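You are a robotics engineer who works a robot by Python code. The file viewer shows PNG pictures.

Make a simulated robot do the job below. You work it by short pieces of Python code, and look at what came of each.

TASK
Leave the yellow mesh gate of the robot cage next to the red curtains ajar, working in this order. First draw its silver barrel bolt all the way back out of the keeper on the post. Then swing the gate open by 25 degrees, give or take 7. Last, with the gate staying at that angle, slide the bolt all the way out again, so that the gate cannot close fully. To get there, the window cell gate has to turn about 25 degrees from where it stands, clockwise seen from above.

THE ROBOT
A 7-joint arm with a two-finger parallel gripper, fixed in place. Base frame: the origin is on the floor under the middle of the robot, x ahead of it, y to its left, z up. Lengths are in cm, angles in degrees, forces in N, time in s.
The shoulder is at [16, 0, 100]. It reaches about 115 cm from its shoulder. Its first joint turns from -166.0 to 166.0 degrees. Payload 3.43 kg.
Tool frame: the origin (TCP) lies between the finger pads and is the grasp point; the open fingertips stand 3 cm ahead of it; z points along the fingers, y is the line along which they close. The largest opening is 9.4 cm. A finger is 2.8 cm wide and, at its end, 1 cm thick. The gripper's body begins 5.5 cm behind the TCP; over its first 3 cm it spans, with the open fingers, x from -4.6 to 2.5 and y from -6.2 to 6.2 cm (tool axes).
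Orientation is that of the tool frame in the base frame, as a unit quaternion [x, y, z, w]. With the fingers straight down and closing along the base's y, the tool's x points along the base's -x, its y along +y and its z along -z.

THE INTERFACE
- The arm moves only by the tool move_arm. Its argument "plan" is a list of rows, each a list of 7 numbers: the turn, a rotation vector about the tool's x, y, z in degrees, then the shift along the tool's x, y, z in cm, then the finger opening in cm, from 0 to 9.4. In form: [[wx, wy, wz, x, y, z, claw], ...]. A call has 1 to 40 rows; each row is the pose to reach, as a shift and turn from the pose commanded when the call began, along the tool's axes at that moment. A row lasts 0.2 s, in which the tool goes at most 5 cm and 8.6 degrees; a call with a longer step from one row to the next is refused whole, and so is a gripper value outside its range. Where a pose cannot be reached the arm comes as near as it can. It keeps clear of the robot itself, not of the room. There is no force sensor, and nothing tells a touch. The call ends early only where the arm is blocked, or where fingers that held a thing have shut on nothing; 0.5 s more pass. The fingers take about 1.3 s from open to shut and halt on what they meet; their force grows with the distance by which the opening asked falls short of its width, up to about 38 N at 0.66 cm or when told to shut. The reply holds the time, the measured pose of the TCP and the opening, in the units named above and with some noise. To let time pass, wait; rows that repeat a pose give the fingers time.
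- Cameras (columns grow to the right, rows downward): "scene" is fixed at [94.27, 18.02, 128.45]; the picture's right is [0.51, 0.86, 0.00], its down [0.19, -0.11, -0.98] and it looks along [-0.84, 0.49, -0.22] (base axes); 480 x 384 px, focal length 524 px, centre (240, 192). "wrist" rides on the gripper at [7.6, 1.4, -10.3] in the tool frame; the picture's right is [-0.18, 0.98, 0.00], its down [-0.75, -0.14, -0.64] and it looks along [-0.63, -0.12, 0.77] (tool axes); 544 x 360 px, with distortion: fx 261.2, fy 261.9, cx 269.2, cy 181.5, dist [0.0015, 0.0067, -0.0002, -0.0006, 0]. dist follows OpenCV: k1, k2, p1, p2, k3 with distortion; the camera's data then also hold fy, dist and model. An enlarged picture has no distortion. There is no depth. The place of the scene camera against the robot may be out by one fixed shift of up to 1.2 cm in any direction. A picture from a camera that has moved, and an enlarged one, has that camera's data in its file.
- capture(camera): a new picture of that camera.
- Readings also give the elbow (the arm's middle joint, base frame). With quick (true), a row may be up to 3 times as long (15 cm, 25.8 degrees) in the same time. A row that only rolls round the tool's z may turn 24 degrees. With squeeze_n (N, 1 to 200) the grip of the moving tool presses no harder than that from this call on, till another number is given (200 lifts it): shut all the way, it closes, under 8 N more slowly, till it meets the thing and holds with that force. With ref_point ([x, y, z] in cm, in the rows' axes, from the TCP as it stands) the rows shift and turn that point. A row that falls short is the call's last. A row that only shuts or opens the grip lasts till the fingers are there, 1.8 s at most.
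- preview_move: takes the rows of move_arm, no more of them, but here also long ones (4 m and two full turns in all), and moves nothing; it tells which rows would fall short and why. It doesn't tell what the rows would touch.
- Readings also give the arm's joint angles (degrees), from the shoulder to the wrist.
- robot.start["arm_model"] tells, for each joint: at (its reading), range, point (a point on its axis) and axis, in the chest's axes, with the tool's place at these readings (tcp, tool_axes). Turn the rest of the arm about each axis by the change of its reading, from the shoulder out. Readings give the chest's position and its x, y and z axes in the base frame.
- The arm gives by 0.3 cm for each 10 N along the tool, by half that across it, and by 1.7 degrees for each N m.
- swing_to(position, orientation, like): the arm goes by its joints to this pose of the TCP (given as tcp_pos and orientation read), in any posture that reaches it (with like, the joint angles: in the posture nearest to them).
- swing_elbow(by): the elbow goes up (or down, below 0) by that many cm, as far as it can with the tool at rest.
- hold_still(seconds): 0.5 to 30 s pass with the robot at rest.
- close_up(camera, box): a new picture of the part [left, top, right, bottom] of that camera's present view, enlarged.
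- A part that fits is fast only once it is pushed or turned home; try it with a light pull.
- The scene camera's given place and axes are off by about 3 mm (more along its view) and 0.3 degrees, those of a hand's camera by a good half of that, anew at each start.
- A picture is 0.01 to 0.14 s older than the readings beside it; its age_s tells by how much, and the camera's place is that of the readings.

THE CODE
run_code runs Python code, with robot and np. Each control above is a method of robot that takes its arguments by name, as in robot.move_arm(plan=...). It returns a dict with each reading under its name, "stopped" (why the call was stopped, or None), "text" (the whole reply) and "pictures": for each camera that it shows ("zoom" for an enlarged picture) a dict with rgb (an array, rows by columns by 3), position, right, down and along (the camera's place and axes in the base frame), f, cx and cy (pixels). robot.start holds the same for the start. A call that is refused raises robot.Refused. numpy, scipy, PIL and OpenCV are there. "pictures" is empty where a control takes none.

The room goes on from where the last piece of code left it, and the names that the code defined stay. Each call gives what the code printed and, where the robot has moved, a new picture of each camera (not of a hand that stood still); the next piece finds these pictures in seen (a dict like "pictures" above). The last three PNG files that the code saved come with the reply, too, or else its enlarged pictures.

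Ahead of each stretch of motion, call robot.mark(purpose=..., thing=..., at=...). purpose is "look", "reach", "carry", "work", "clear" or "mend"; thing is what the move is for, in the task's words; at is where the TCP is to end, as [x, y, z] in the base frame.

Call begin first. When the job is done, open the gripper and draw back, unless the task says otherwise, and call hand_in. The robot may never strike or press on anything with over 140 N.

Request:
begin()

```text
The code runs in /workdir/runs/start0.
time: 0.0
tcp_pos: [49.69, 42.83, 131.58]
orientation: [0.0, 1.0, 0.0, 0.001]
grip_width: 9.41
joint angles: [-52.0, 6.8, -0.2, 84.5, 0.0, 88.7, 51.8]
elbow: [22.3, 8.02, 148.86]
chest position: [16.05, 0.05, 99.96]
chest axes: [[1.0, -0.0002, -0.0004], [0.0002, 1.0, -0.0001], [0.0004, 0.0001, 1.0]]
at 0 s; pictures: scene, wrist
```

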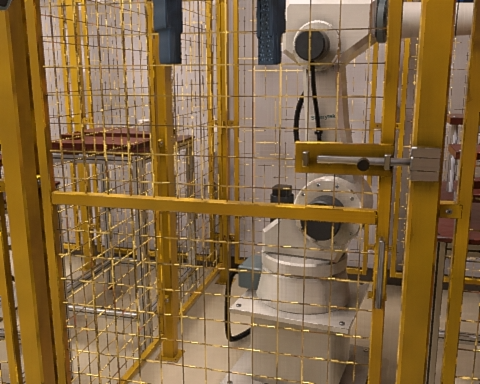

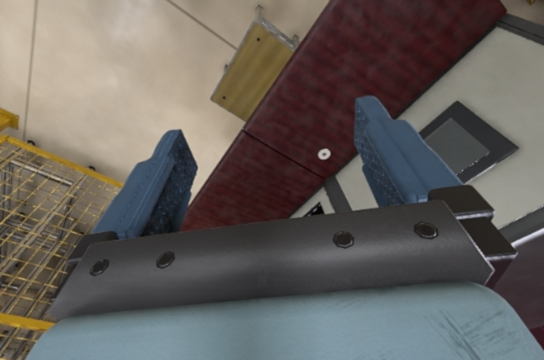

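```python
import json
s=robot.start
for k,v in s.items():
    if k!='pictures': print(k, v)
for c,p in s['pictures'].items():
    print(c,{k:v for k,v in p.items() if k!='rgb'})
r=robot.close_up(camera='scene', box=[280,110,460,230])
print({k:v for k,v in r['pictures']['zoom'].items() if k!='rgb'}, r['pictures']['zoom']['rgb'].shape)
r=robot.close_up(camera='scene', box=[0,0,480,384])
print({k:v for k,v in r['pictures']['zoom'].items() if k!='rgb'}, r['pictures']['zoom']['rgb'].shape)
```

```text
stopped None
text time: 0.0
tcp_pos: [49.69, 42.83, 131.58]
orientation: [0.0, 1.0, 0.0, 0.001]
grip_width: 9.41
joint angles: [-52.0, 6.8, -0.2, 84.5, 0.0, 88.7, 51.8]
elbow: [22.3, 8.02, 148.86]
chest position: [16.05, 0.05, 99.96]
chest axes: [[1.0, -0.0002, -0.0004], [0.0002, 1.0, -0.0001], [0.0004, 0.0001, 1.0]]
time 0.0
tcp_pos [49.69, 42.83, 131.58]
orientation [0.0, 1.0, 0.0, 0.001]
grip_width 9.41
joint angles [-52.0, 6.8, -0.2, 84.5, 0.0, 88.7, 51.8]
elbow [22.3, 8.02, 148.86]
chest position [16.05, 0.05, 99.96]
chest axes [[1.0, -0.0002, -0.0004], [0.0002, 1.0, -0.0001], [0.0004, 0.0001, 1.0]]
arm_model {'at': [-51.97, 6.8, -0.17, 84.52, 0.02, 88.69, 51.81], 'range': [[-164.0, 164.0], [-84.0, 118.0], [-147.0, 147.0], [2.0, 147.0], [-164.0, 164.0], [-115.0, 115.0], [-172.0, 172.0]], 'point': [[-0.04, 0.0, -15.85], [-0.04, -0.01, 0.15], [1.04, 1.39, 15.0], [6.2, 7.98, 49.12], [15.0, 19.17, 53.09], [33.57, 42.77, 52.41], [33.57, 42.77, 45.41]], 'axis': [[0.0004, 0.0001, -1.0], [-0.7877, 0.616, -0.0003], [0.0725, 0.0932, 0.993], [-0.7859, 0.6184, -0.0007], [0.6183, 0.7857, -0.0226], [-0.7859, 0.6184, -0.0003], [0.0004, 0.0, -1.0]], 'slides': [False, False, False, False, False, False, False], 'tcp': [33.58, 42.77, 31.91], 'tool_axes': [[-1.0, 0.0002, -0.0004], [0.0002, 1.0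, 0.0], [0.0004, 0.0, -1.0]]}
scene {'position': array([ 94.27,  18.02, 128.45]), 'right': array([0.5066, 0.8622, 0.    ]), 'down': array([ 0.1897, -0.1114, -0.9755]), 'along': array([-0.8411,  0.4942, -0.22  ]), 'f': 523.5, 'cx': 240.0, 'cy': 192.0, 'age_s': 0.027}
wrist {'position': array([ 42.13,  44.19, 141.78]), 'right': array([1.840e-01, 9.829e-01, 1.000e-04]), 'down': array([ 0.7541, -0.1413,  0.6413]), 'along': array([ 0.6303, -0.1179, -0.7673]), 'f': 261.2, 'cx': 269.2, 'cy': 181.5, 'fy': 261.9, 'dist': array([ 0.0015,  0.0067, -0.0002, -0.0006,  0.    ]), 'model': 'radial', 'age_s': 0.04}
{'position': array([ 94.27,  18.02, 128.45]), 'right': array([0.5066, 0.8622, 0.    ]), 'down': array([ 0.1897, -0.1114, -0.9755]), 'along': array([-0.8411,  0.4942, -0.22  ]), 'f': 1395.9, 'cx': -106.7, 'cy': 250.7, 'age_s': 0.027} (384, 480, 3)
{'position': array([ 94.27,  18.02, 128.45]), 'right': array([0.5066, 0.8622, 0.    ]), 'down': array([ 0.1897, -0.1114, -0.9755]), 'along': array([-0.8411,  0.4942, -0.22  ]), 'f': 523.5, 'cx': 240.0, 'cy': 192.0, 'age_s': 0.027} (384, 480, 3)
at 0 s; pictures: 002_zoom.png, 003_zoom.png
```

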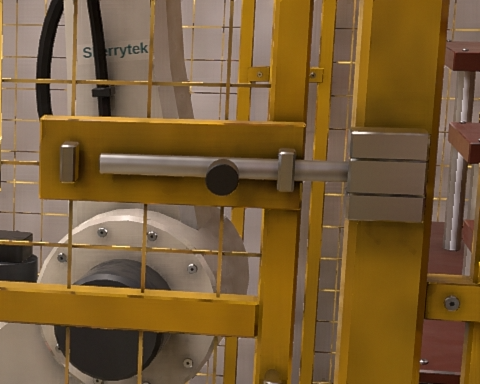

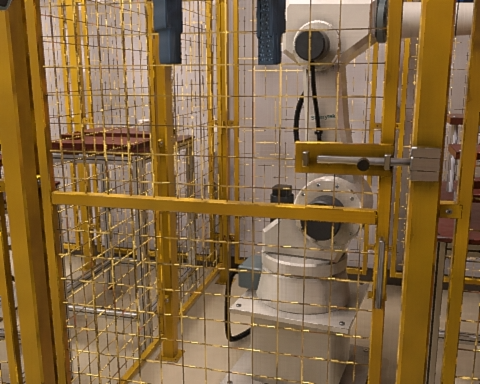

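```python
from PIL import Image
import cv2
def zoom(cam, box, name=None, scale=2):
    r=robot.close_up(camera=cam, box=box)
    p=r['pictures']['zoom']
    if name:
        Image.fromarray(p['rgb']).resize((p['rgb'].shape[1]*scale,p['rgb'].shape[0]*scale),Image.LANCZOS).save(name)
    return p
z1=zoom('scene',[345,125,445,205],'z1.png')
z2=zoom('scene',[0,110,160,238],'z2.png')
z3=zoom('scene',[320,200,480,328],'z3.png')
for z in (z1,z2,z3): print(z['f'],z['cx'],z['cy'])
```

```text
2512.6 -504.0 321.6
1570.4 720.0 246.0
1570.4 -240.0 -24.0
at 0 s; pictures: z1.png, z2.png, z3.png
```

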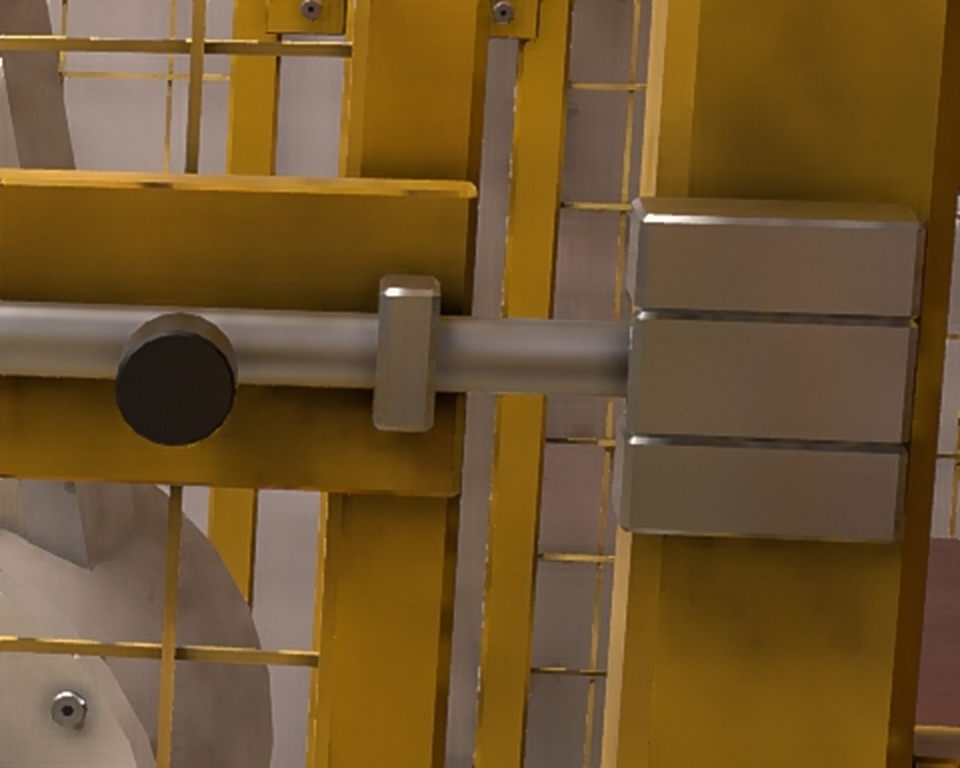

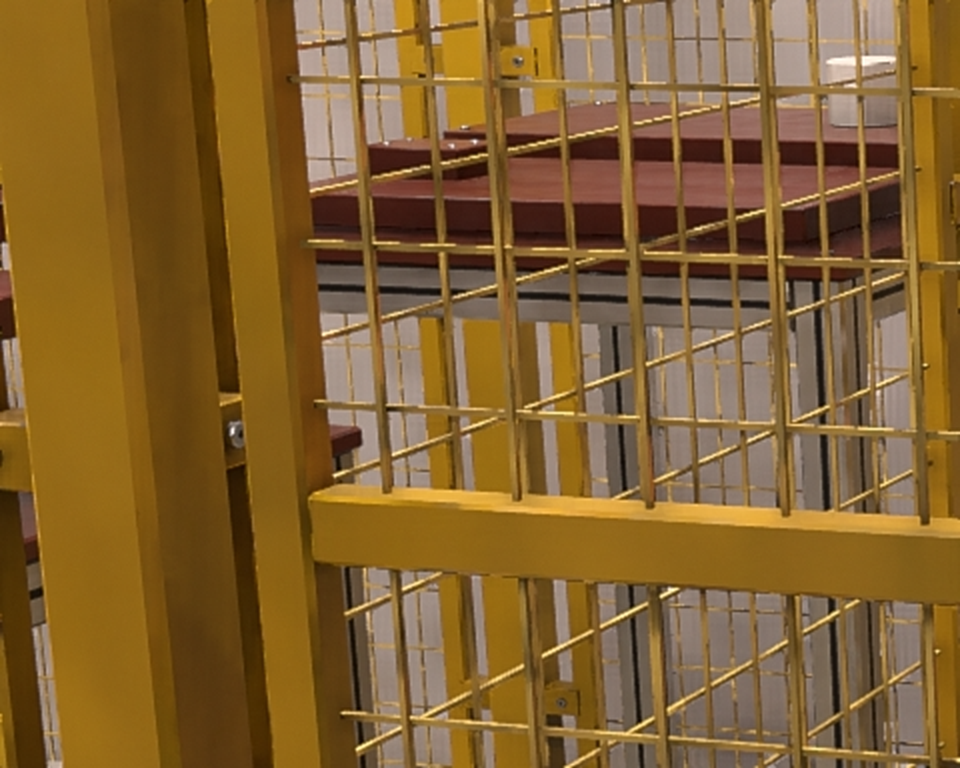

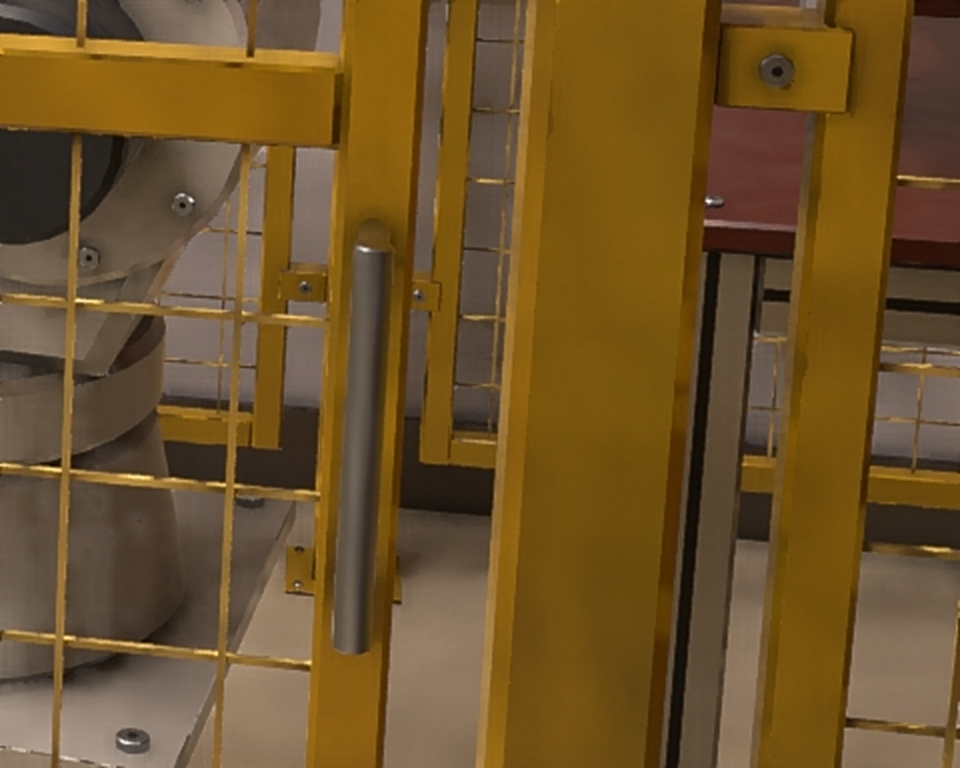

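```python
z4=zoom('scene',[120,256,280,384],'z4.png')
z5=zoom('scene',[0,0,160,128],'z5.png')
z6=zoom('scene',[0,256,160,384],'z6.png')
for z in (z4,z5,z6): print(z['f'],z['cx'],z['cy'])
```

```text
1570.4 360.0 -192.0
1570.4 720.0 576.0
1570.4 720.0 -192.0
at 0 s; pictures: z4.png, z5.png, z6.png
```

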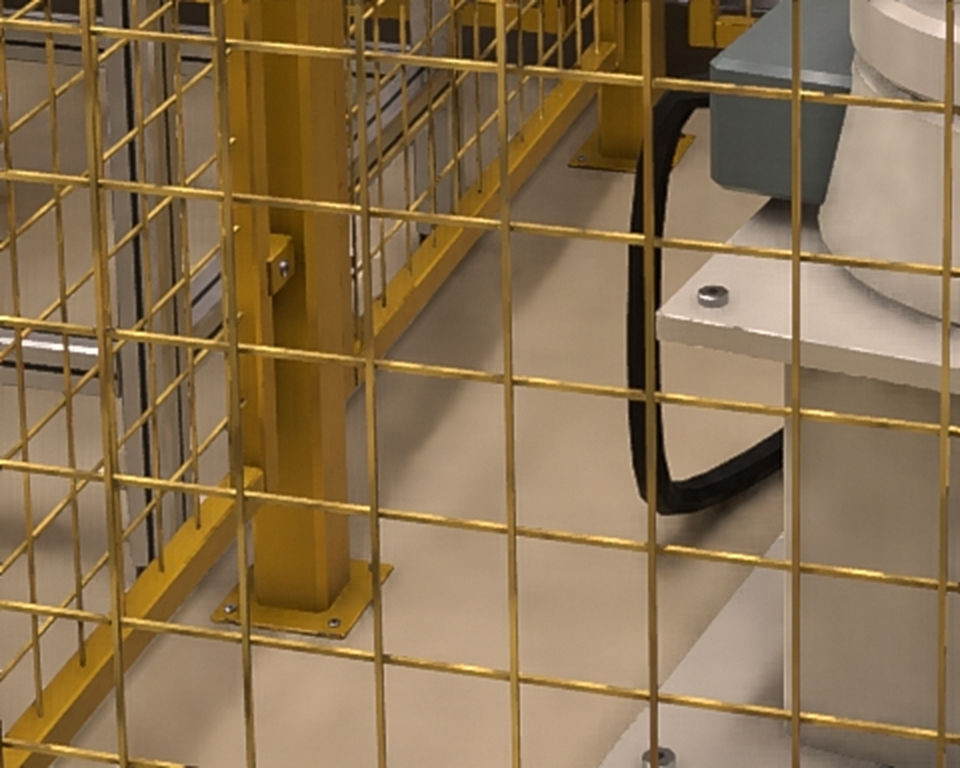

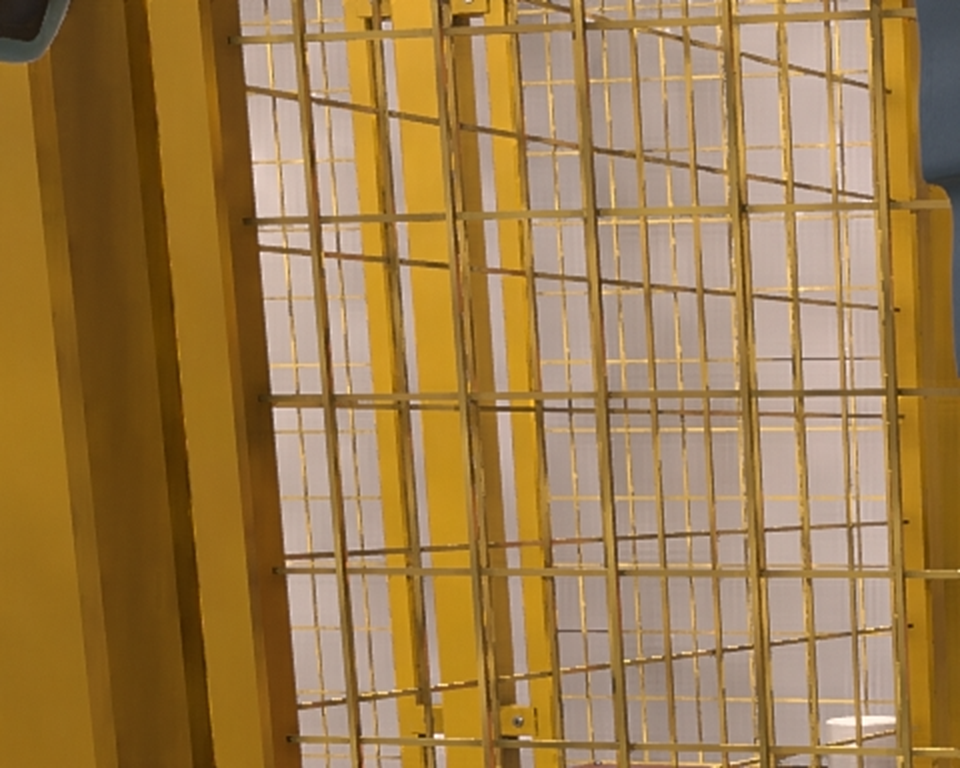

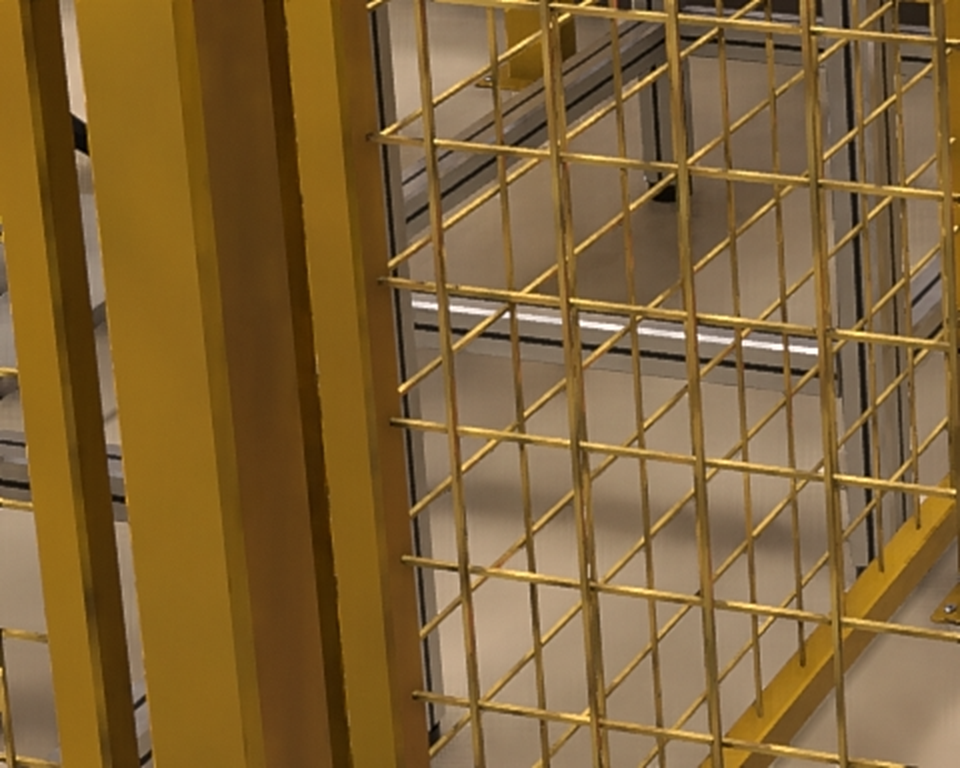

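```python
from scipy.spatial.transform import Rotation as Rot, Slerp
from scipy.optimize import least_squares
np.set_printoptions(precision=3,suppress=True,linewidth=150)
def ray(p,u,v,sc=1):
    u=u/sc; v=v/sc
    x=(u-p['cx'])/p['f']; y=(v-p['cy'])/p.get('fy',p['f'])
    if 'dist' in p:
        K=np.array([[p['f'],0,p['cx']],[0,p['fy'],p['cy']],[0,0,1]])
        x,y=cv2.undistortPoints(np.array([[[u,v]]],float),K,np.array(p['dist']))[0,0]
    d=np.array(p['along'])+x*np.array(p['right'])+y*np.array(p['down'])
    return np.array(p['position'],float), d/np.linalg.norm(d)
def proj(p,P,sc=1):
    d=np.array(P)-p['position']
    z=d@p['along']
    return np.array([p['cx']+p['f']*(d@p['right'])/z, p['cy']+p.get('fy',p['f'])*(d@p['down'])/z])*sc
def onz(r,z):
    o,d=r; return o+d*(z-o[2])/d[2]
def onplane(r,P,n):
    o,d=r; return o+d*((np.array(P)-o)@n)/(d@n)
def tri(rs):
    A=np.zeros((3,3));b=np.zeros(3)
    for o,d in rs:
        M=np.eye(3)-np.outer(d,d);A+=M;b+=M@o
    P=np.linalg.solve(A,b)
    return P,[round(float(np.linalg.norm(np.cross(P-o,d))),2) for o,d in rs]
a=[onz(ray(z4,*q,2),0.6) for q in [(211,617),(344,635),(393,565)]]
b=[onz(ray(z4,*q,2),0.6) for q in [(568,163),(695,136)]]
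print(a,b)
A=(a[0]+a[2])/2;B=(b[0]+b[1])/2
print(A,B,np.linalg.norm(A-B),np.degrees(np.arctan2(*(A-B)[[1,0]])), 'next',2*A-B)
# gate direction from a low wire
p1=onz(ray(z6,415,694,2),100);p2=onz(ray(z4,945,738,2),100)
p1=onz(ray(z6,403,558,2),100)
print(np.degrees(np.arctan2(*(p2-p1)[[1,0]])))
p1=onz(ray(z2,315,563,2),100);p2=onz(ray(z3,335,146,2),100)
print(np.degrees(np.arctan2(*(p2-p1)[[1,0]])))
print(proj(s['pictures']['scene'],np.r_[(2*A-B)[:2],100]))
```

```text
[array([-113.493,   94.833,    0.6  ]), array([-105.957,  102.581,    0.6  ]), array([-113.501,  110.11 ,    0.6  ])] [array([-178.742,  160.029,    0.6  ]), array([-178.424,  175.155,    0.6  ])]
[-113.497  102.472    0.6  ] [-178.583  167.592    0.6  ] 92.0701303850708 -45.01503138723284 next [-48.41   37.351   0.6  ]
45.236908379419404
46.06841213065518
[ 25.642 186.346]
at 0 s; pictures: none, as the robot has not moved
```

```python
u=np.array([1,1,0])/2**.5; n=np.array([1,-1,0])/2**.5; Z=np.array([0,0,1.])
P0=np.array([-48.4,37.35,0])
def loc(P): return np.array([(P-P0)@u,(P-P0)@n,P[2]])
for nm,r,off in [('knob',ray(z1,176,389,2),8.5),('rpostL',ray(z1,697,100,2),3.5),('rpostR',ray(z1,936,100,2),3.5),('lpostR',ray(z2,120,300,2),3.5),('lpostL',ray(z2,15,300,2),3.5),
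   ('lstileL',ray(z2,234,300,2),1.5),('lstileR',ray(z2,283,300,2),1.5),('plateR',ray(z1,475,195,2),2),('keepL',ray(z1,634,315,2),6),('keepR',ray(z1,918,322,2),6),('handle',ray(z3,372,250,2),6),('handle',ray(z3,351,652,2),6)]:
    P=onplane(r,P0+off*n,n); print(nm,P,loc(P))
K0=onplane(ray(z1,176,389,2),P0+8.5*n,n)

am=s['arm_model']; chest=np.array([16,0,100.])
def fk(q):
    R=np.eye(3);t=np.zeros(3);pts=[]
    for i in range(7):
        ax=np.array(am['axis'][i]);ax/=np.linalg.norm(ax);p=np.array(am['point'][i])
        pts.append(R@p+t+chest)
        Ri=Rot.from_rotvec(ax*np.radians(q[i]-am['at'][i])).as_matrix()
        t=R@(p-Ri@p)+t;R=R@Ri
    return R@np.array(am['tcp'])+t+chest, R@np.array(am['tool_axes']).T, np.array(pts)
print(fk(s['joint angles']))
def toolR(nrm,pitch=0):
    z=-nrm*np.cos(np.radians(pitch))-Z*np.sin(np.radians(pitch))
    y=np.cross(Z,nrm); x=np.cross(y,z)
    return Rot.from_matrix(np.c_[x,y,z])
cmdP=np.array(s['tcp_pos']);cmdR=Rot.from_quat(s['orientation'])
def rows(poses):
    out=[]
    for P,R,g in poses:
        out.append([*np.degrees((cmdR.inv()*R).as_rotvec()),*cmdR.inv().apply(P-cmdP),g])
    return [[float(x) for x in r] for r in out]
Rg=toolR(n);print(Rg.as_matrix())
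print(robot.preview_move(plan=rows([(K0+18*n,Rg,5),(K0,Rg,5)]))['text'])
```

```text
knob [ 17.798  91.527 110.606] [ 85.118   8.5   110.606]
rpostL [ 21.498 102.298 116.364] [ 95.351   3.5   116.364]
rpostR [ 24.829 105.629 116.499] [100.062   3.5   116.499]
lpostR [-44.699  36.102 107.536] [  1.734   3.5   107.536]
lpostL [-48.315  32.485 107.328] [ -3.38    3.5   107.328]
lstileL [-43.286  40.343 107.385] [  5.732   1.5   107.385]
lstileR [-41.628  42.    107.481] [  8.076   1.5   107.481]
plateR [ 17.4   100.322 114.021] [ 91.056   2.    114.021]
keepL [ 22.482  99.747 112.141] [ 94.242   6.    112.141]
keepR [ 26.405 103.67  112.217] [ 99.79    6.    112.217]
handle [19.254 96.519 94.255] [89.678  6.    94.255]
handle [19.356 96.62  79.158] [89.821  6.    79.158]
(array([ 49.585,  42.769, 131.925]), array([[-1.   ,  0.   ,  0.001],
       [ 0.   ,  1.   , -0.   ],
       [-0.001, -0.   , -1.   ]]), array([[ 15.96 ,   0.   ,  84.15 ],
       [ 15.96 ,  -0.01 , 100.15 ],
       [ 17.039,   1.391, 115.   ],
       [ 22.198,   7.982, 149.12 ],
       [ 30.996,  19.171, 153.095],
       [ 49.567,  42.771, 152.425],
       [ 49.57 ,  42.77 , 145.425]]))
[[ 0.     0.707 -0.707]
 [ 0.     0.707  0.707]
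 [ 1.     0.     0.   ]]
every row is in reach
at 0 s; pictures: scene, wrist
```

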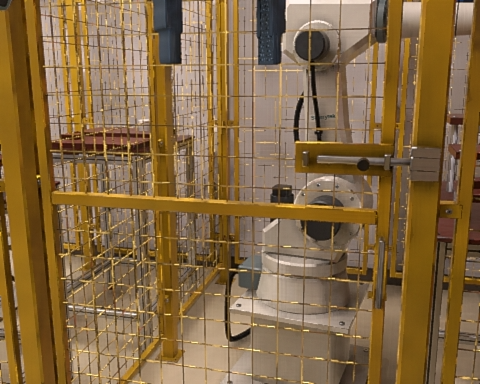

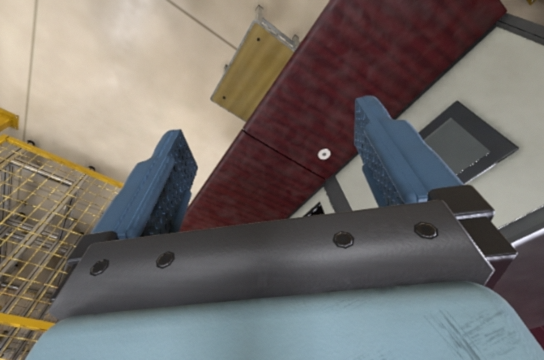

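```python
def W(a,b,c): return P0+a*u+b*n+c*Z
H=W(4,2,0)
def about(P,R,ang,H):
    Q=Rot.from_rotvec([0,0,-np.radians(ang)]); return H+Q.apply(P-H),Q*R
S1=W(82.5,26,116.5); R1=toolR(n,6)
seq=[(S1,R1,5.5),(K0,Rg,5),(K0-7*u,Rg,2)]+[(*about(K0-7*u,Rg,a,H),2) for a in (10,20,27)]+[(*about(K0,Rg,27,H),2),(*about(K0+12*n,Rg,27,H),5)]
pv=robot.preview_move(plan=rows(seq));print(pv['text'])
def ease(N,r=0.25):
    t=np.linspace(0,1,2001); v=np.minimum(1,np.minimum(t,1-t)/r); v=np.sin(v*np.pi/2)
    c=np.cumsum(v);c/=c[-1]
    return np.interp(np.arange(1,N+1)/N,t,c)
log=[]
def go(poses,**kw):
    global cmdP,cmdR
    r=robot.move_arm(plan=rows(poses),**kw)
    print(r['text']); log.append(r)
    if r['stopped'] is None:
        cmdP,cmdR=np.array(poses[-1][0]),poses[-1][1]
    else: print('STOPPED',r['stopped'])
    print('err tool',cmdR.inv().apply(np.array(r['tcp_pos'])-cmdP),np.degrees((cmdR.inv()*Rot.from_quat(r['orientation'])).as_rotvec()))
    return r
if 'every row' in pv['text']:
    sl=Slerp([0,1],Rot.concatenate([cmdR,R1]))
    poses=[(cmdP+(S1-cmdP)*e,sl(e),9.4+(5.5-9.4)*e) for e in ease(16)]
    robot.mark(purpose='reach',thing='knob of the silver barrel bolt',at=[float(x) for x in K0])
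    r1=go(poses)
```

```text
every row is in reach
time: 4.7
tcp_pos: [28.24, 77.15, 116.67]
orientation: [0.285, 0.686, 0.258, -0.618]
grip_width: 5.4
joint angles: [-53.7, 32.1, 18.8, 93.7, 91.7, 60.5, 54.2]
elbow: [32.79, 24.84, 139.83]
joints allow a turn about the tool's z of: [110.0, -220.0]
chest position: [16.05, 0.05, 99.96]
chest axes: [[1.0, -0.0002, -0.0004], [0.0002, 1.0, 0.0], [0.0004, 0.0, 1.0]]
err tool [ 0.164 -0.164 -0.067] [-0.219  0.071 -0.076]
at 5 s; pictures: scene, wrist
```

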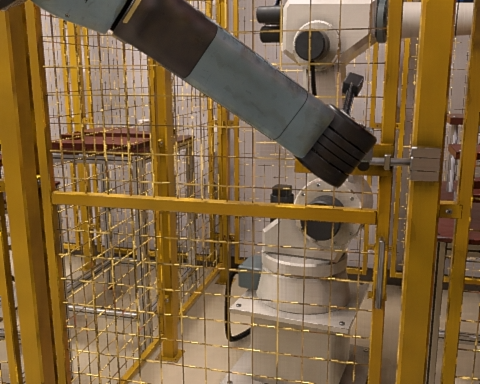

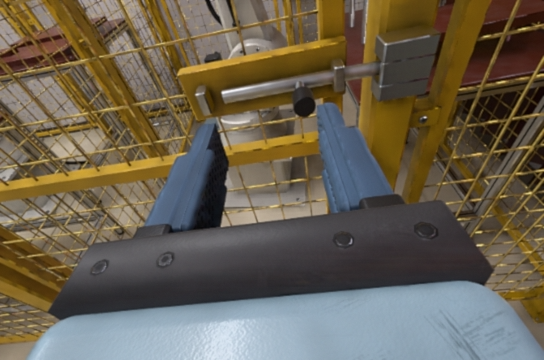

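```python
w1=seen['wrist']
w1a=zoom('wrist',[260,20,450,146],'w1a.png')
w1b=zoom('wrist',[160,40,320,146],'w1b.png')
w1c=zoom('wrist',[0,160,240,330],'w1c.png')
for z in (w1a,w1b,w1c): print({k:v for k,v in z.items() if k!='rgb'},z['rgb'].shape)
print(proj(w1a,K0,2))
```

```text
{'position': array([ 35.97,  71.54, 125.24]), 'right': array([ 0.711,  0.679, -0.182]), 'down': array([ 0.406, -0.608, -0.683]), 'along': array([-0.574,  0.412, -0.708]), 'f': 746.5, 'cx': 27.0, 'cy': 459.3, 'age_s': 0.019} (358, 544, 3)
{'position': array([ 35.97,  71.54, 125.24]), 'right': array([ 0.711,  0.679, -0.182]), 'down': array([ 0.406, -0.608, -0.683]), 'along': array([-0.574,  0.412, -0.708]), 'f': 886.6, 'cx': 370.8, 'cy': 478.3, 'age_s': 0.019} (358, 544, 3)
{'position': array([ 35.97,  71.54, 125.24]), 'right': array([ 0.711,  0.679, -0.182]), 'down': array([ 0.406, -0.608, -0.683]), 'along': array([-0.574,  0.412, -0.708]), 'f': 552.8, 'cx': 582.1, 'cy': 45.3, 'age_s': 0.019} (358, 544, 3)
[224.597 428.705]
at 5 s; pictures: w1a.png, w1b.png, w1c.png
```

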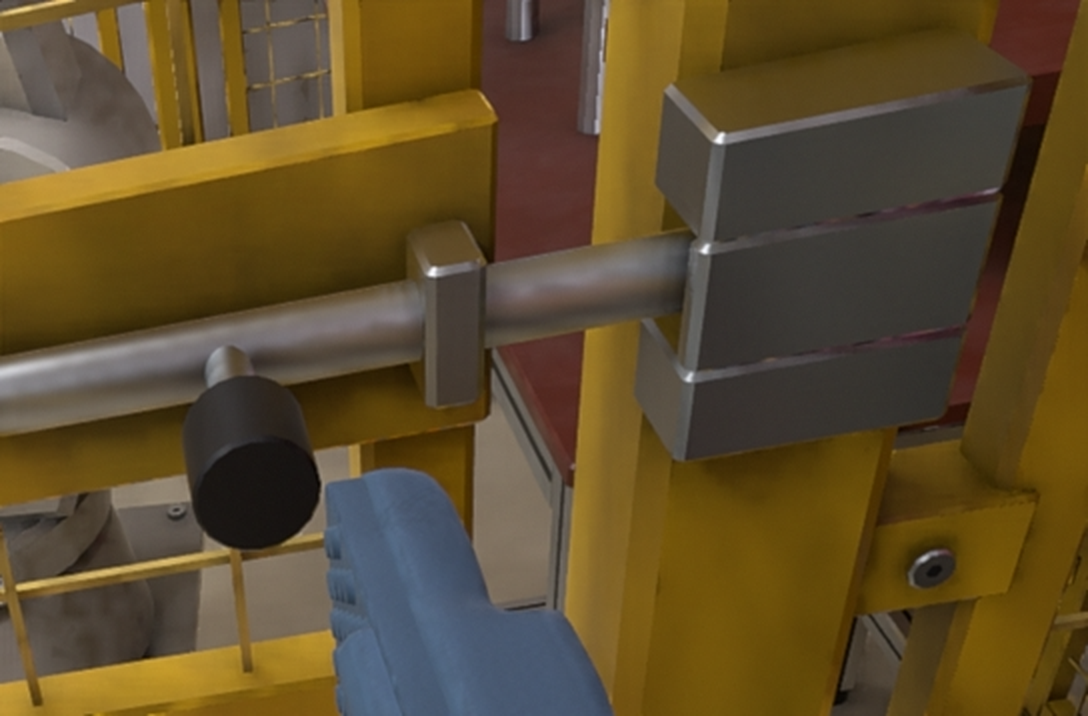

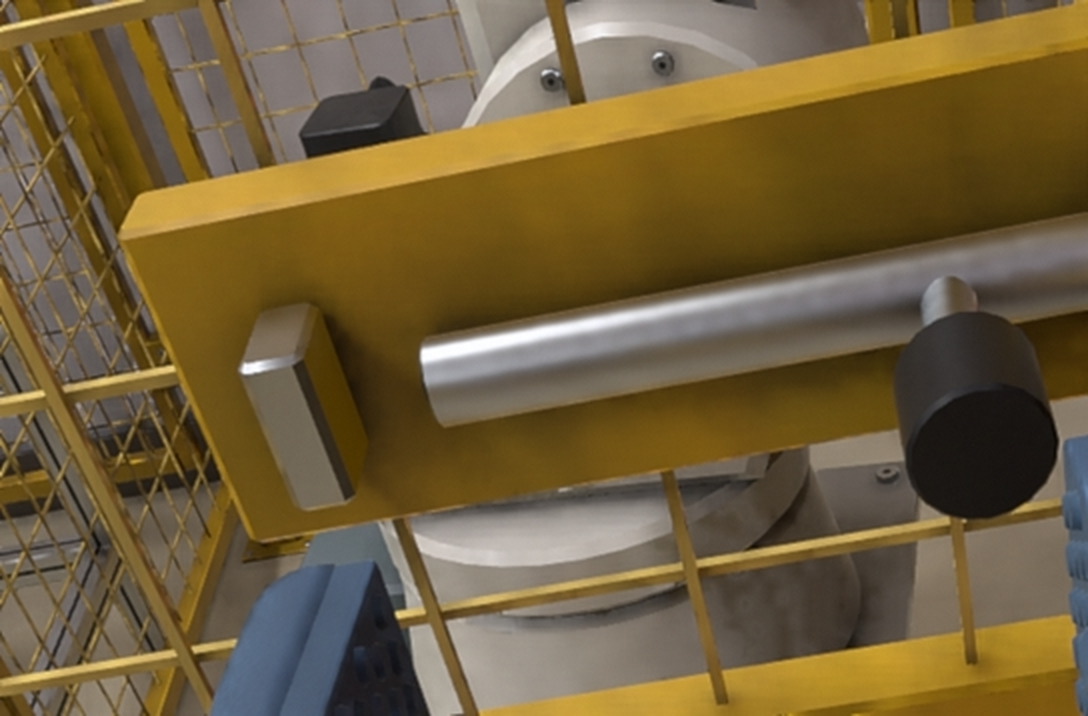

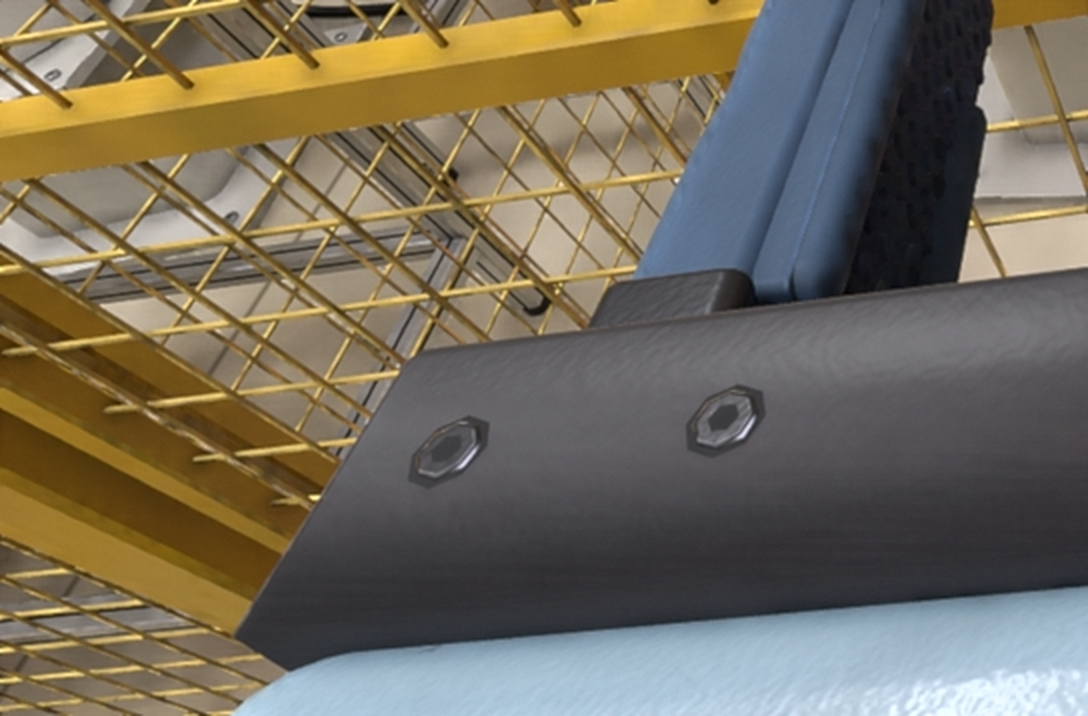

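```python
z0={'position':z1['position'],'right':z1['right'],'down':z1['down'],'along':z1['along'],'f':1395.9,'cx':-106.7,'cy':250.7}
F={'knob':[ray(z1,175,389,2),ray(w1a,257,494,2)],
 'keepTL':[ray(z1,644,221,2),ray(w1a,720,138,2)],
 'keepTR':[ray(z1,921,228,2),ray(w1a,1028,80,2)],
 'keepBL':[ray(z1,626,530,2),ray(w1a,681,459,2)],
 'plateTR':[ray(z1,475,193,2),ray(w1a,494,120,2)],
 'plateBR':[ray(z1,456,495,2),ray(w1a,487,417,2)],
 'guideTL':[ray(z1,384,292,2),ray(w1a,431,272,2)],
 'screw':[ray(z3,777,71,2),ray(w1a,934,570,2)],
 'plateTL':[ray(z0,40,119),ray(w1b,122,237,2)],
 'plateBL':[ray(z0,41,199),ray(w1b,256,541,2)],
 'rscrew1':[ray(z0,102,232),ray(w1b,551,80,2)],
 'rscrew2':[ray(z0,152,236),ray(w1b,662,63,2)],
}
for k,v in F.items():
    P,e=tri(v);print(k,P,loc(P),e)
```

```text
knob [ 20.493  89.052 111.241] [ 85.273  12.156 111.241] [0.1, 0.1]
keepTL [ 24.06   97.921 114.332] [ 94.067   8.407 114.332] [0.12, 0.12]
keepTR [ 27.46  101.994 114.208] [ 99.351   7.931 114.208] [0.23, 0.23]
keepBL [ 23.903  98.279 107.952] [ 94.209   8.043 107.952] [0.06, 0.06]
plateTR [ 20.122  97.251 114.5  ] [ 90.809   6.096 114.5  ] [0.14, 0.14]
plateBR [ 19.608  97.946 108.02 ] [ 90.936   5.241 108.02 ] [0.02, 0.02]
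guideTL [ 20.383  94.673 112.737] [ 89.17    8.104 112.737] [0.01, 0.01]
screw [ 26.712 107.226 100.882] [102.522   3.702 100.882] [0.14, 0.14]
plateTL [  4.45   84.709 113.877] [ 70.858   3.882 113.877] [0.39, 0.39]
plateBL [  4.986  84.529 107.616] [ 71.11    4.389 107.616] [0.25, 0.25]
rscrew1 [-53.529 138.486  88.523] [ 67.888 -75.141  88.523] [0.2, 0.2]
rscrew2 [-47.474 142.135  88.733] [ 74.749 -73.44   88.733] [0.12, 0.12]
at 5 s; pictures: none, as the robot has not moved
```

```python
def line(P,R,g0,g1,N,r=0.3):
    sl=Slerp([0,1],Rot.concatenate([cmdR,R]))
    return [(cmdP+(P-cmdP)*e,sl(min(e,1)),g0+(g1-g0)*e) for e in ease(N,r)]
S2=W(85.2,19,111.2)
robot.mark(purpose='reach',thing='knob of the silver barrel bolt',at=[float(x) for x in W(85.2,11.5,111.2)])
r2=go(line(S2,Rg,5.5,5.5,5))
w2a=zoom('wrist',[200,0,360,106],'w2a.png')
w2b=zoom('wrist',[300,0,490,126],'w2b.png')
w2c=zoom('wrist',[90,10,280,136],'w2c.png')
```

```text
time: 6.2
tcp_pos: [25.13, 84.28, 111.45]
orientation: [-0.27, -0.652, -0.268, 0.656]
grip_width: 5.4
joint angles: [-57.8, 42.5, 20.9, 86.5, 98.0, 59.7, 47.3]
elbow: [34.3, 31.79, 134.27]
joints allow a turn about the tool's z of: [120.0, -220.0]
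chest position: [16.06, 0.06, 99.95]
chest axes: [[1.0, -0.0001, -0.0005], [0.0001, 1.0, -0.0001], [0.0005, 0.0001, 1.0]]
err tool [ 0.25  -0.022  0.191] [0.284 0.237 0.274]
at 6 s; pictures: scene, wrist, w2a.png, w2b.png, w2c.png
```

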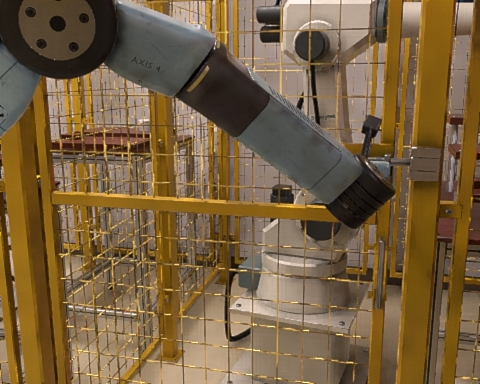

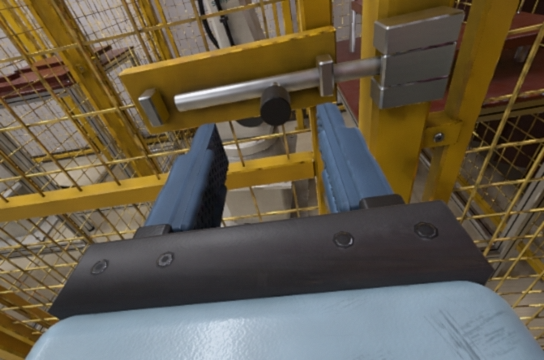

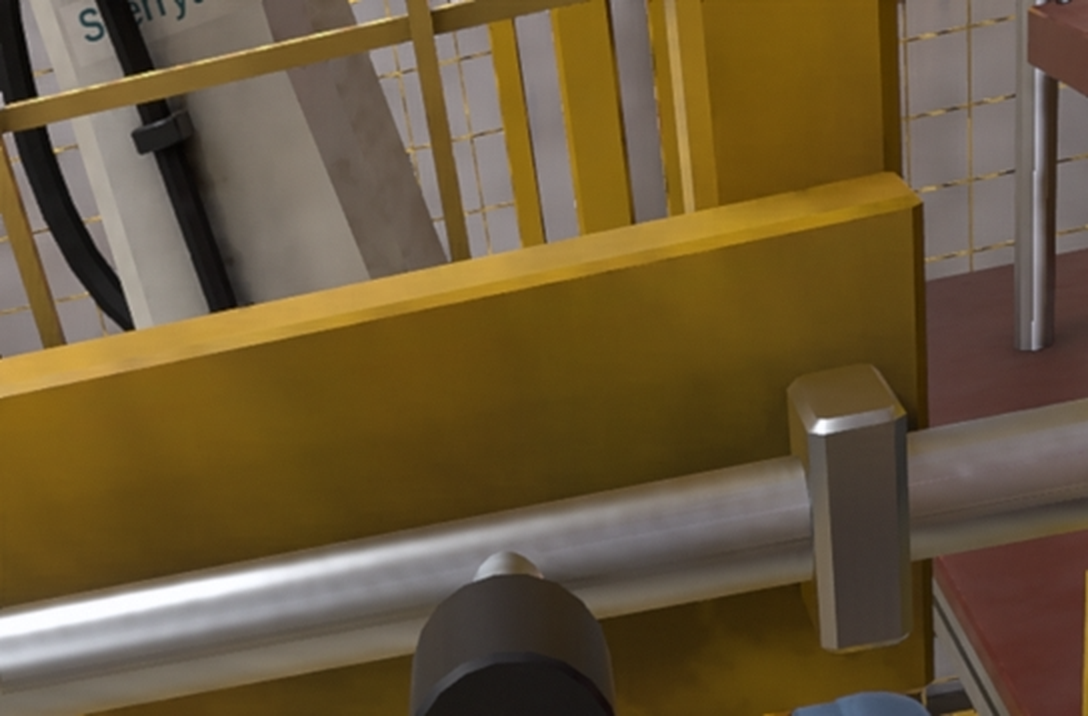

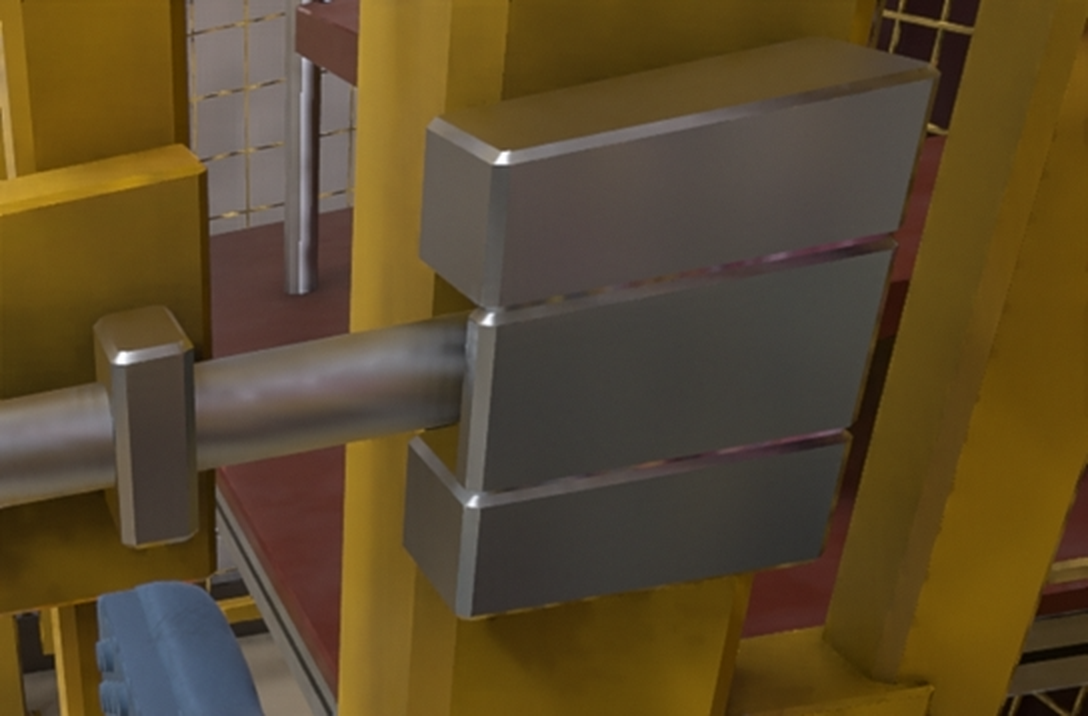

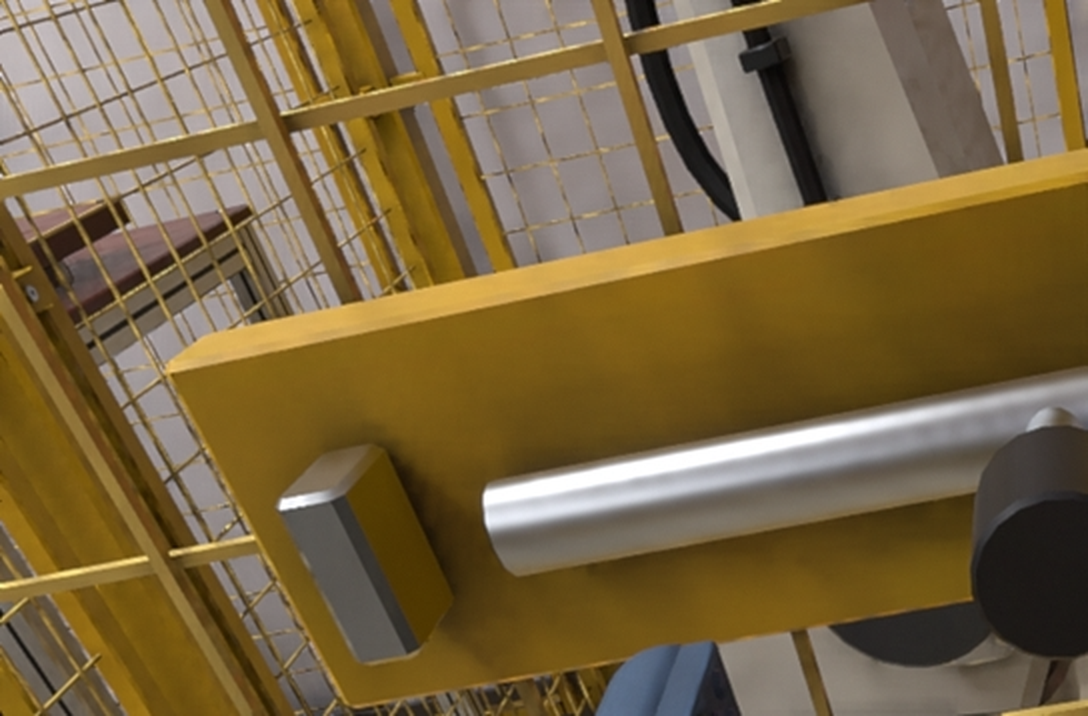

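```python
w2=seen['wrist']
w2d=zoom('wrist',[190,55,350,161],'w2d.png')
G={'keepTL':ray(w2b,502,158,2),'keepTR':ray(w2b,935,73,2),'keepBL':ray(w2b,465,616,2),'plateTR':ray(w2b,204,170,2),'guideTL':ray(w2b,122,358,2),'plateTL':ray(w2c,170,372,2),'plateBL':ray(w2c,350,706,2)}
for k,v in G.items():
    P,e=tri([F[k][1],v]);print(k,loc(P),e)
for k,v in {'lguideTR':[ray(w1b,298,360,2),ray(w2c,335,495,2)],'rodend':[ray(w1b,430,384,2),ray(w2c,498,530,2)],'keepBack':[ray(w1a,670,88,2),ray(w2b,433,122,2)]}.items():
    P,e=tri(v);print(k,loc(P),e)
print(w2d['position'],w2a['position'],w2['position'])
```

```text
keepTL [ 94.872   5.868 113.206] [0.06, 0.06]
keepTR [100.478   5.685 113.094] [0.01, 0.01]
keepBL [ 95.264   4.88  105.912] [0.08, 0.08]
plateTR [ 91.377   2.941 113.228] [0.07, 0.07]
guideTL [ 89.646   5.308 111.428] [0.07, 0.07]
plateTL [ 71.107   4.024 113.559] [0.1, 0.1]
plateBL [ 71.225   4.296 107.327] [0.09, 0.09]
lguideTR [ 74.181   6.572 111.899] [0.11, 0.11]
rodend [ 76.008   5.553 110.528] [0.11, 0.11]
keepBack [ 94.774   3.133 113.25 ] [0.07, 0.07]
[ 33.54  77.79 118.8 ] [ 33.54  77.79 118.8 ] [ 33.54  77.79 118.8 ]
at 6 s; pictures: w2d.png
```

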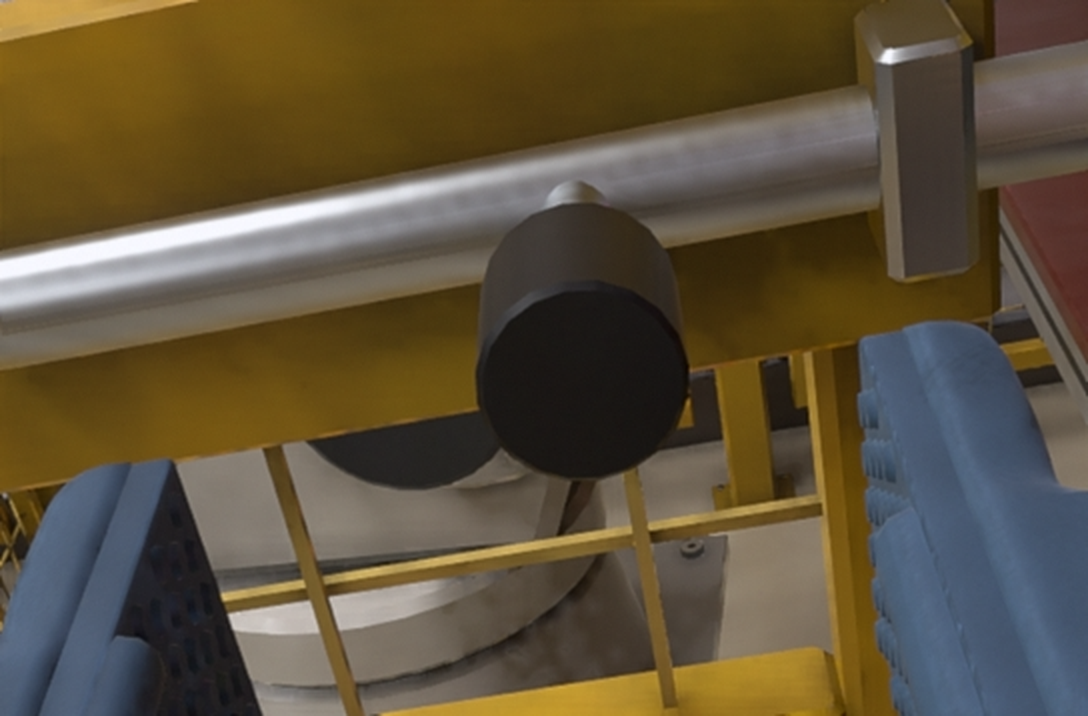

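```python
obs={k:{0:v[0],1:v[1]} for k,v in F.items()}
for k,v in G.items(): obs[k][2]=v
obs['knob'][2]=ray(w2d,584,382,2)
obs['screw'][2]=ray(w2,439.5,137.5)
obs['lguideTR']={1:ray(w1b,298,360,2),2:ray(w2c,335,495,2)}
obs['keepBack']={1:ray(w1a,670,88,2),2:ray(w2b,433,122,2)}
obs['bscrew']={0:ray(z3,251,497,2),1:ray(w1b,887,473,2),2:ray(w2d,692,547,2)}
obs['wireX']={0:ray(z1,168,650,2),1:ray(w1b,956,521,2),2:ray(w2d,640,533,2)}
obs['wireX2']={0:ray(z0,143,247),1:ray(w1b,689,568,2),2:ray(w2d,311,587,2)}
obs['railTR']={0:ray(z3,338,71,2),2:ray(w2d,838,690,2)}
del obs['railTR']
print('knob wrist',loc(tri([obs['knob'][1],obs['knob'][2]])[0]))
keys=list(obs)
X0=np.array([tri(list(obs[k].values()))[0] for k in keys])
def res(x):
    c=x[:18].reshape(3,6);th=x[18];X=dict(zip(keys,x[19:].reshape(-1,3)));r=[]
    for k in keys:
        for i,(o,d) in obs[k].items():
            d2=Rot.from_rotvec(np.radians(c[i,3:])).apply(d);v=X[k]-o-c[i,:3];v/=np.linalg.norm(v)
            r+=list(np.cross(v,d2)/(0.0008 if i==0 else 0.002))
    r+=list(c[0,:3]/0.7)+list(c[0,3:]/0.3)+list((c[1,:3]+c[2,:3])/2/0.2)+list((c[1,3:]+c[2,3:])/2/0.2)+list((c[1,:3]-c[2,:3])/0.07)+list((c[1,3:]-c[2,3:])/0.2)
    nn=Rot.from_rotvec([0,0,np.radians(th)]).apply(n)
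    for a,b in [('plateTL','plateTR'),('plateBL','plateBR'),('plateTL','plateBL'),('keepTL','keepTR'),('keepTL','keepBL'),('wireX','wireX2')]: r.append((X[a]-X[b])@nn/0.05)
    for a,b in [('plateTL','plateTR'),('plateBL','plateBR'),('keepTL','keepTR'),('wireX','wireX2')]: r.append((X[a]-X[b])[2]/0.05)
    r.append((X['knob'][2]-(X['plateTR'][2]+X['plateBR'][2])/2)/0.1)
    r.append(th/0.5)
    return np.array(r)
sol=least_squares(res,np.r_[np.zeros(19),X0.ravel()])
cov=np.linalg.inv(sol.jac.T@sol.jac);sd=np.sqrt(np.diag(cov))
print(sol.cost,sol.x[:18].reshape(3,6),sol.x[18])
XB=dict(zip(keys,sol.x[19:].reshape(-1,3)))
for k,e in zip(keys,sd[19:].reshape(-1,3)): print(k,loc(XB[k]),e)
```

```text
knob wrist [ 85.402  10.704 110.306]
6.848757594005004 [[ 0.126  0.419 -0.459 -0.277  0.069  0.037]
 [-0.011 -0.072  0.014 -0.105 -0.091  0.028]
 [-0.01   0.004  0.061  0.1   -0.074 -0.11 ]] 0.037788435268581694
knob [ 85.386  10.668 110.276] [0.276 0.275 0.241]
keepTL [ 94.515   6.838 113.501] [0.248 0.319 0.225]
keepTR [ 99.829   6.839 113.486] [0.236 0.349 0.226]
keepBL [ 94.559   6.836 107.027] [0.25  0.321 0.253]
plateTR [ 91.213   3.767 113.479] [0.267 0.32  0.226]
plateBR [ 91.215   3.768 107.04 ] [0.271 0.32  0.249]
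guideTL [ 89.504   6.146 111.737] [0.325 0.386 0.252]
screw [102.923   2.812  99.978] [0.259 0.398 0.294]
plateTL [ 70.937   3.779 113.475] [0.345 0.245 0.227]
plateBL [ 70.978   3.785 107.036] [0.345 0.247 0.249]
rscrew1 [ 67.437 -78.618  87.003] [3.255 2.564 1.18 ]
rscrew2 [ 74.415 -77.783  86.954] [3.169 2.73  1.198]
lguideTR [ 74.078   6.385 111.809] [0.451 0.268 0.26 ]
keepBack [ 94.447   4.138 113.54 ] [0.376 0.632 0.278]
bscrew [  84.596 -112.385   35.938] [3.001 2.942 2.173]
wireX [ 85.289   0.878 102.725] [0.329 0.33  0.282]
wireX2 [ 79.128   0.882 102.738] [0.361 0.302 0.282]
at 6 s; pictures: none, as the robot has not moved
```

```python
Gp=W(85.39,10.0,110.15)
robot.mark(purpose='reach',thing='knob of the silver barrel bolt',at=[float(x) for x in Gp])
r3=go(line(Gp,Rg,5.5,4.2,6)+[(Gp,Rg,0)])
print(loc(np.array(r3['tcp_pos'])))
w3a=zoom('wrist',[160,60,400,218],'w3a.png')
```

```text
time: 8.6
tcp_pos: [18.89, 90.69, 110.4]
orientation: [-0.273, -0.652, -0.271, 0.653]
grip_width: 2.38
joint angles: [-64.0, 48.1, 22.4, 77.5, 98.5, 53.0, 48.8]
elbow: [32.2, 36.25, 130.31]
joints allow a turn about the tool's z of: [120.0, -220.0]
chest position: [16.06, 0.05, 99.96]
chest axes: [[1.0, -0.0001, -0.0005], [0.0001, 1.0, 0.0], [0.0005, 0.0, 1.0]]
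err tool [ 0.25  -0.092  0.136] [-0.258  0.013  0.181]
[ 85.298   9.864 110.4  ]
at 9 s; pictures: scene, wrist, w3a.png
```

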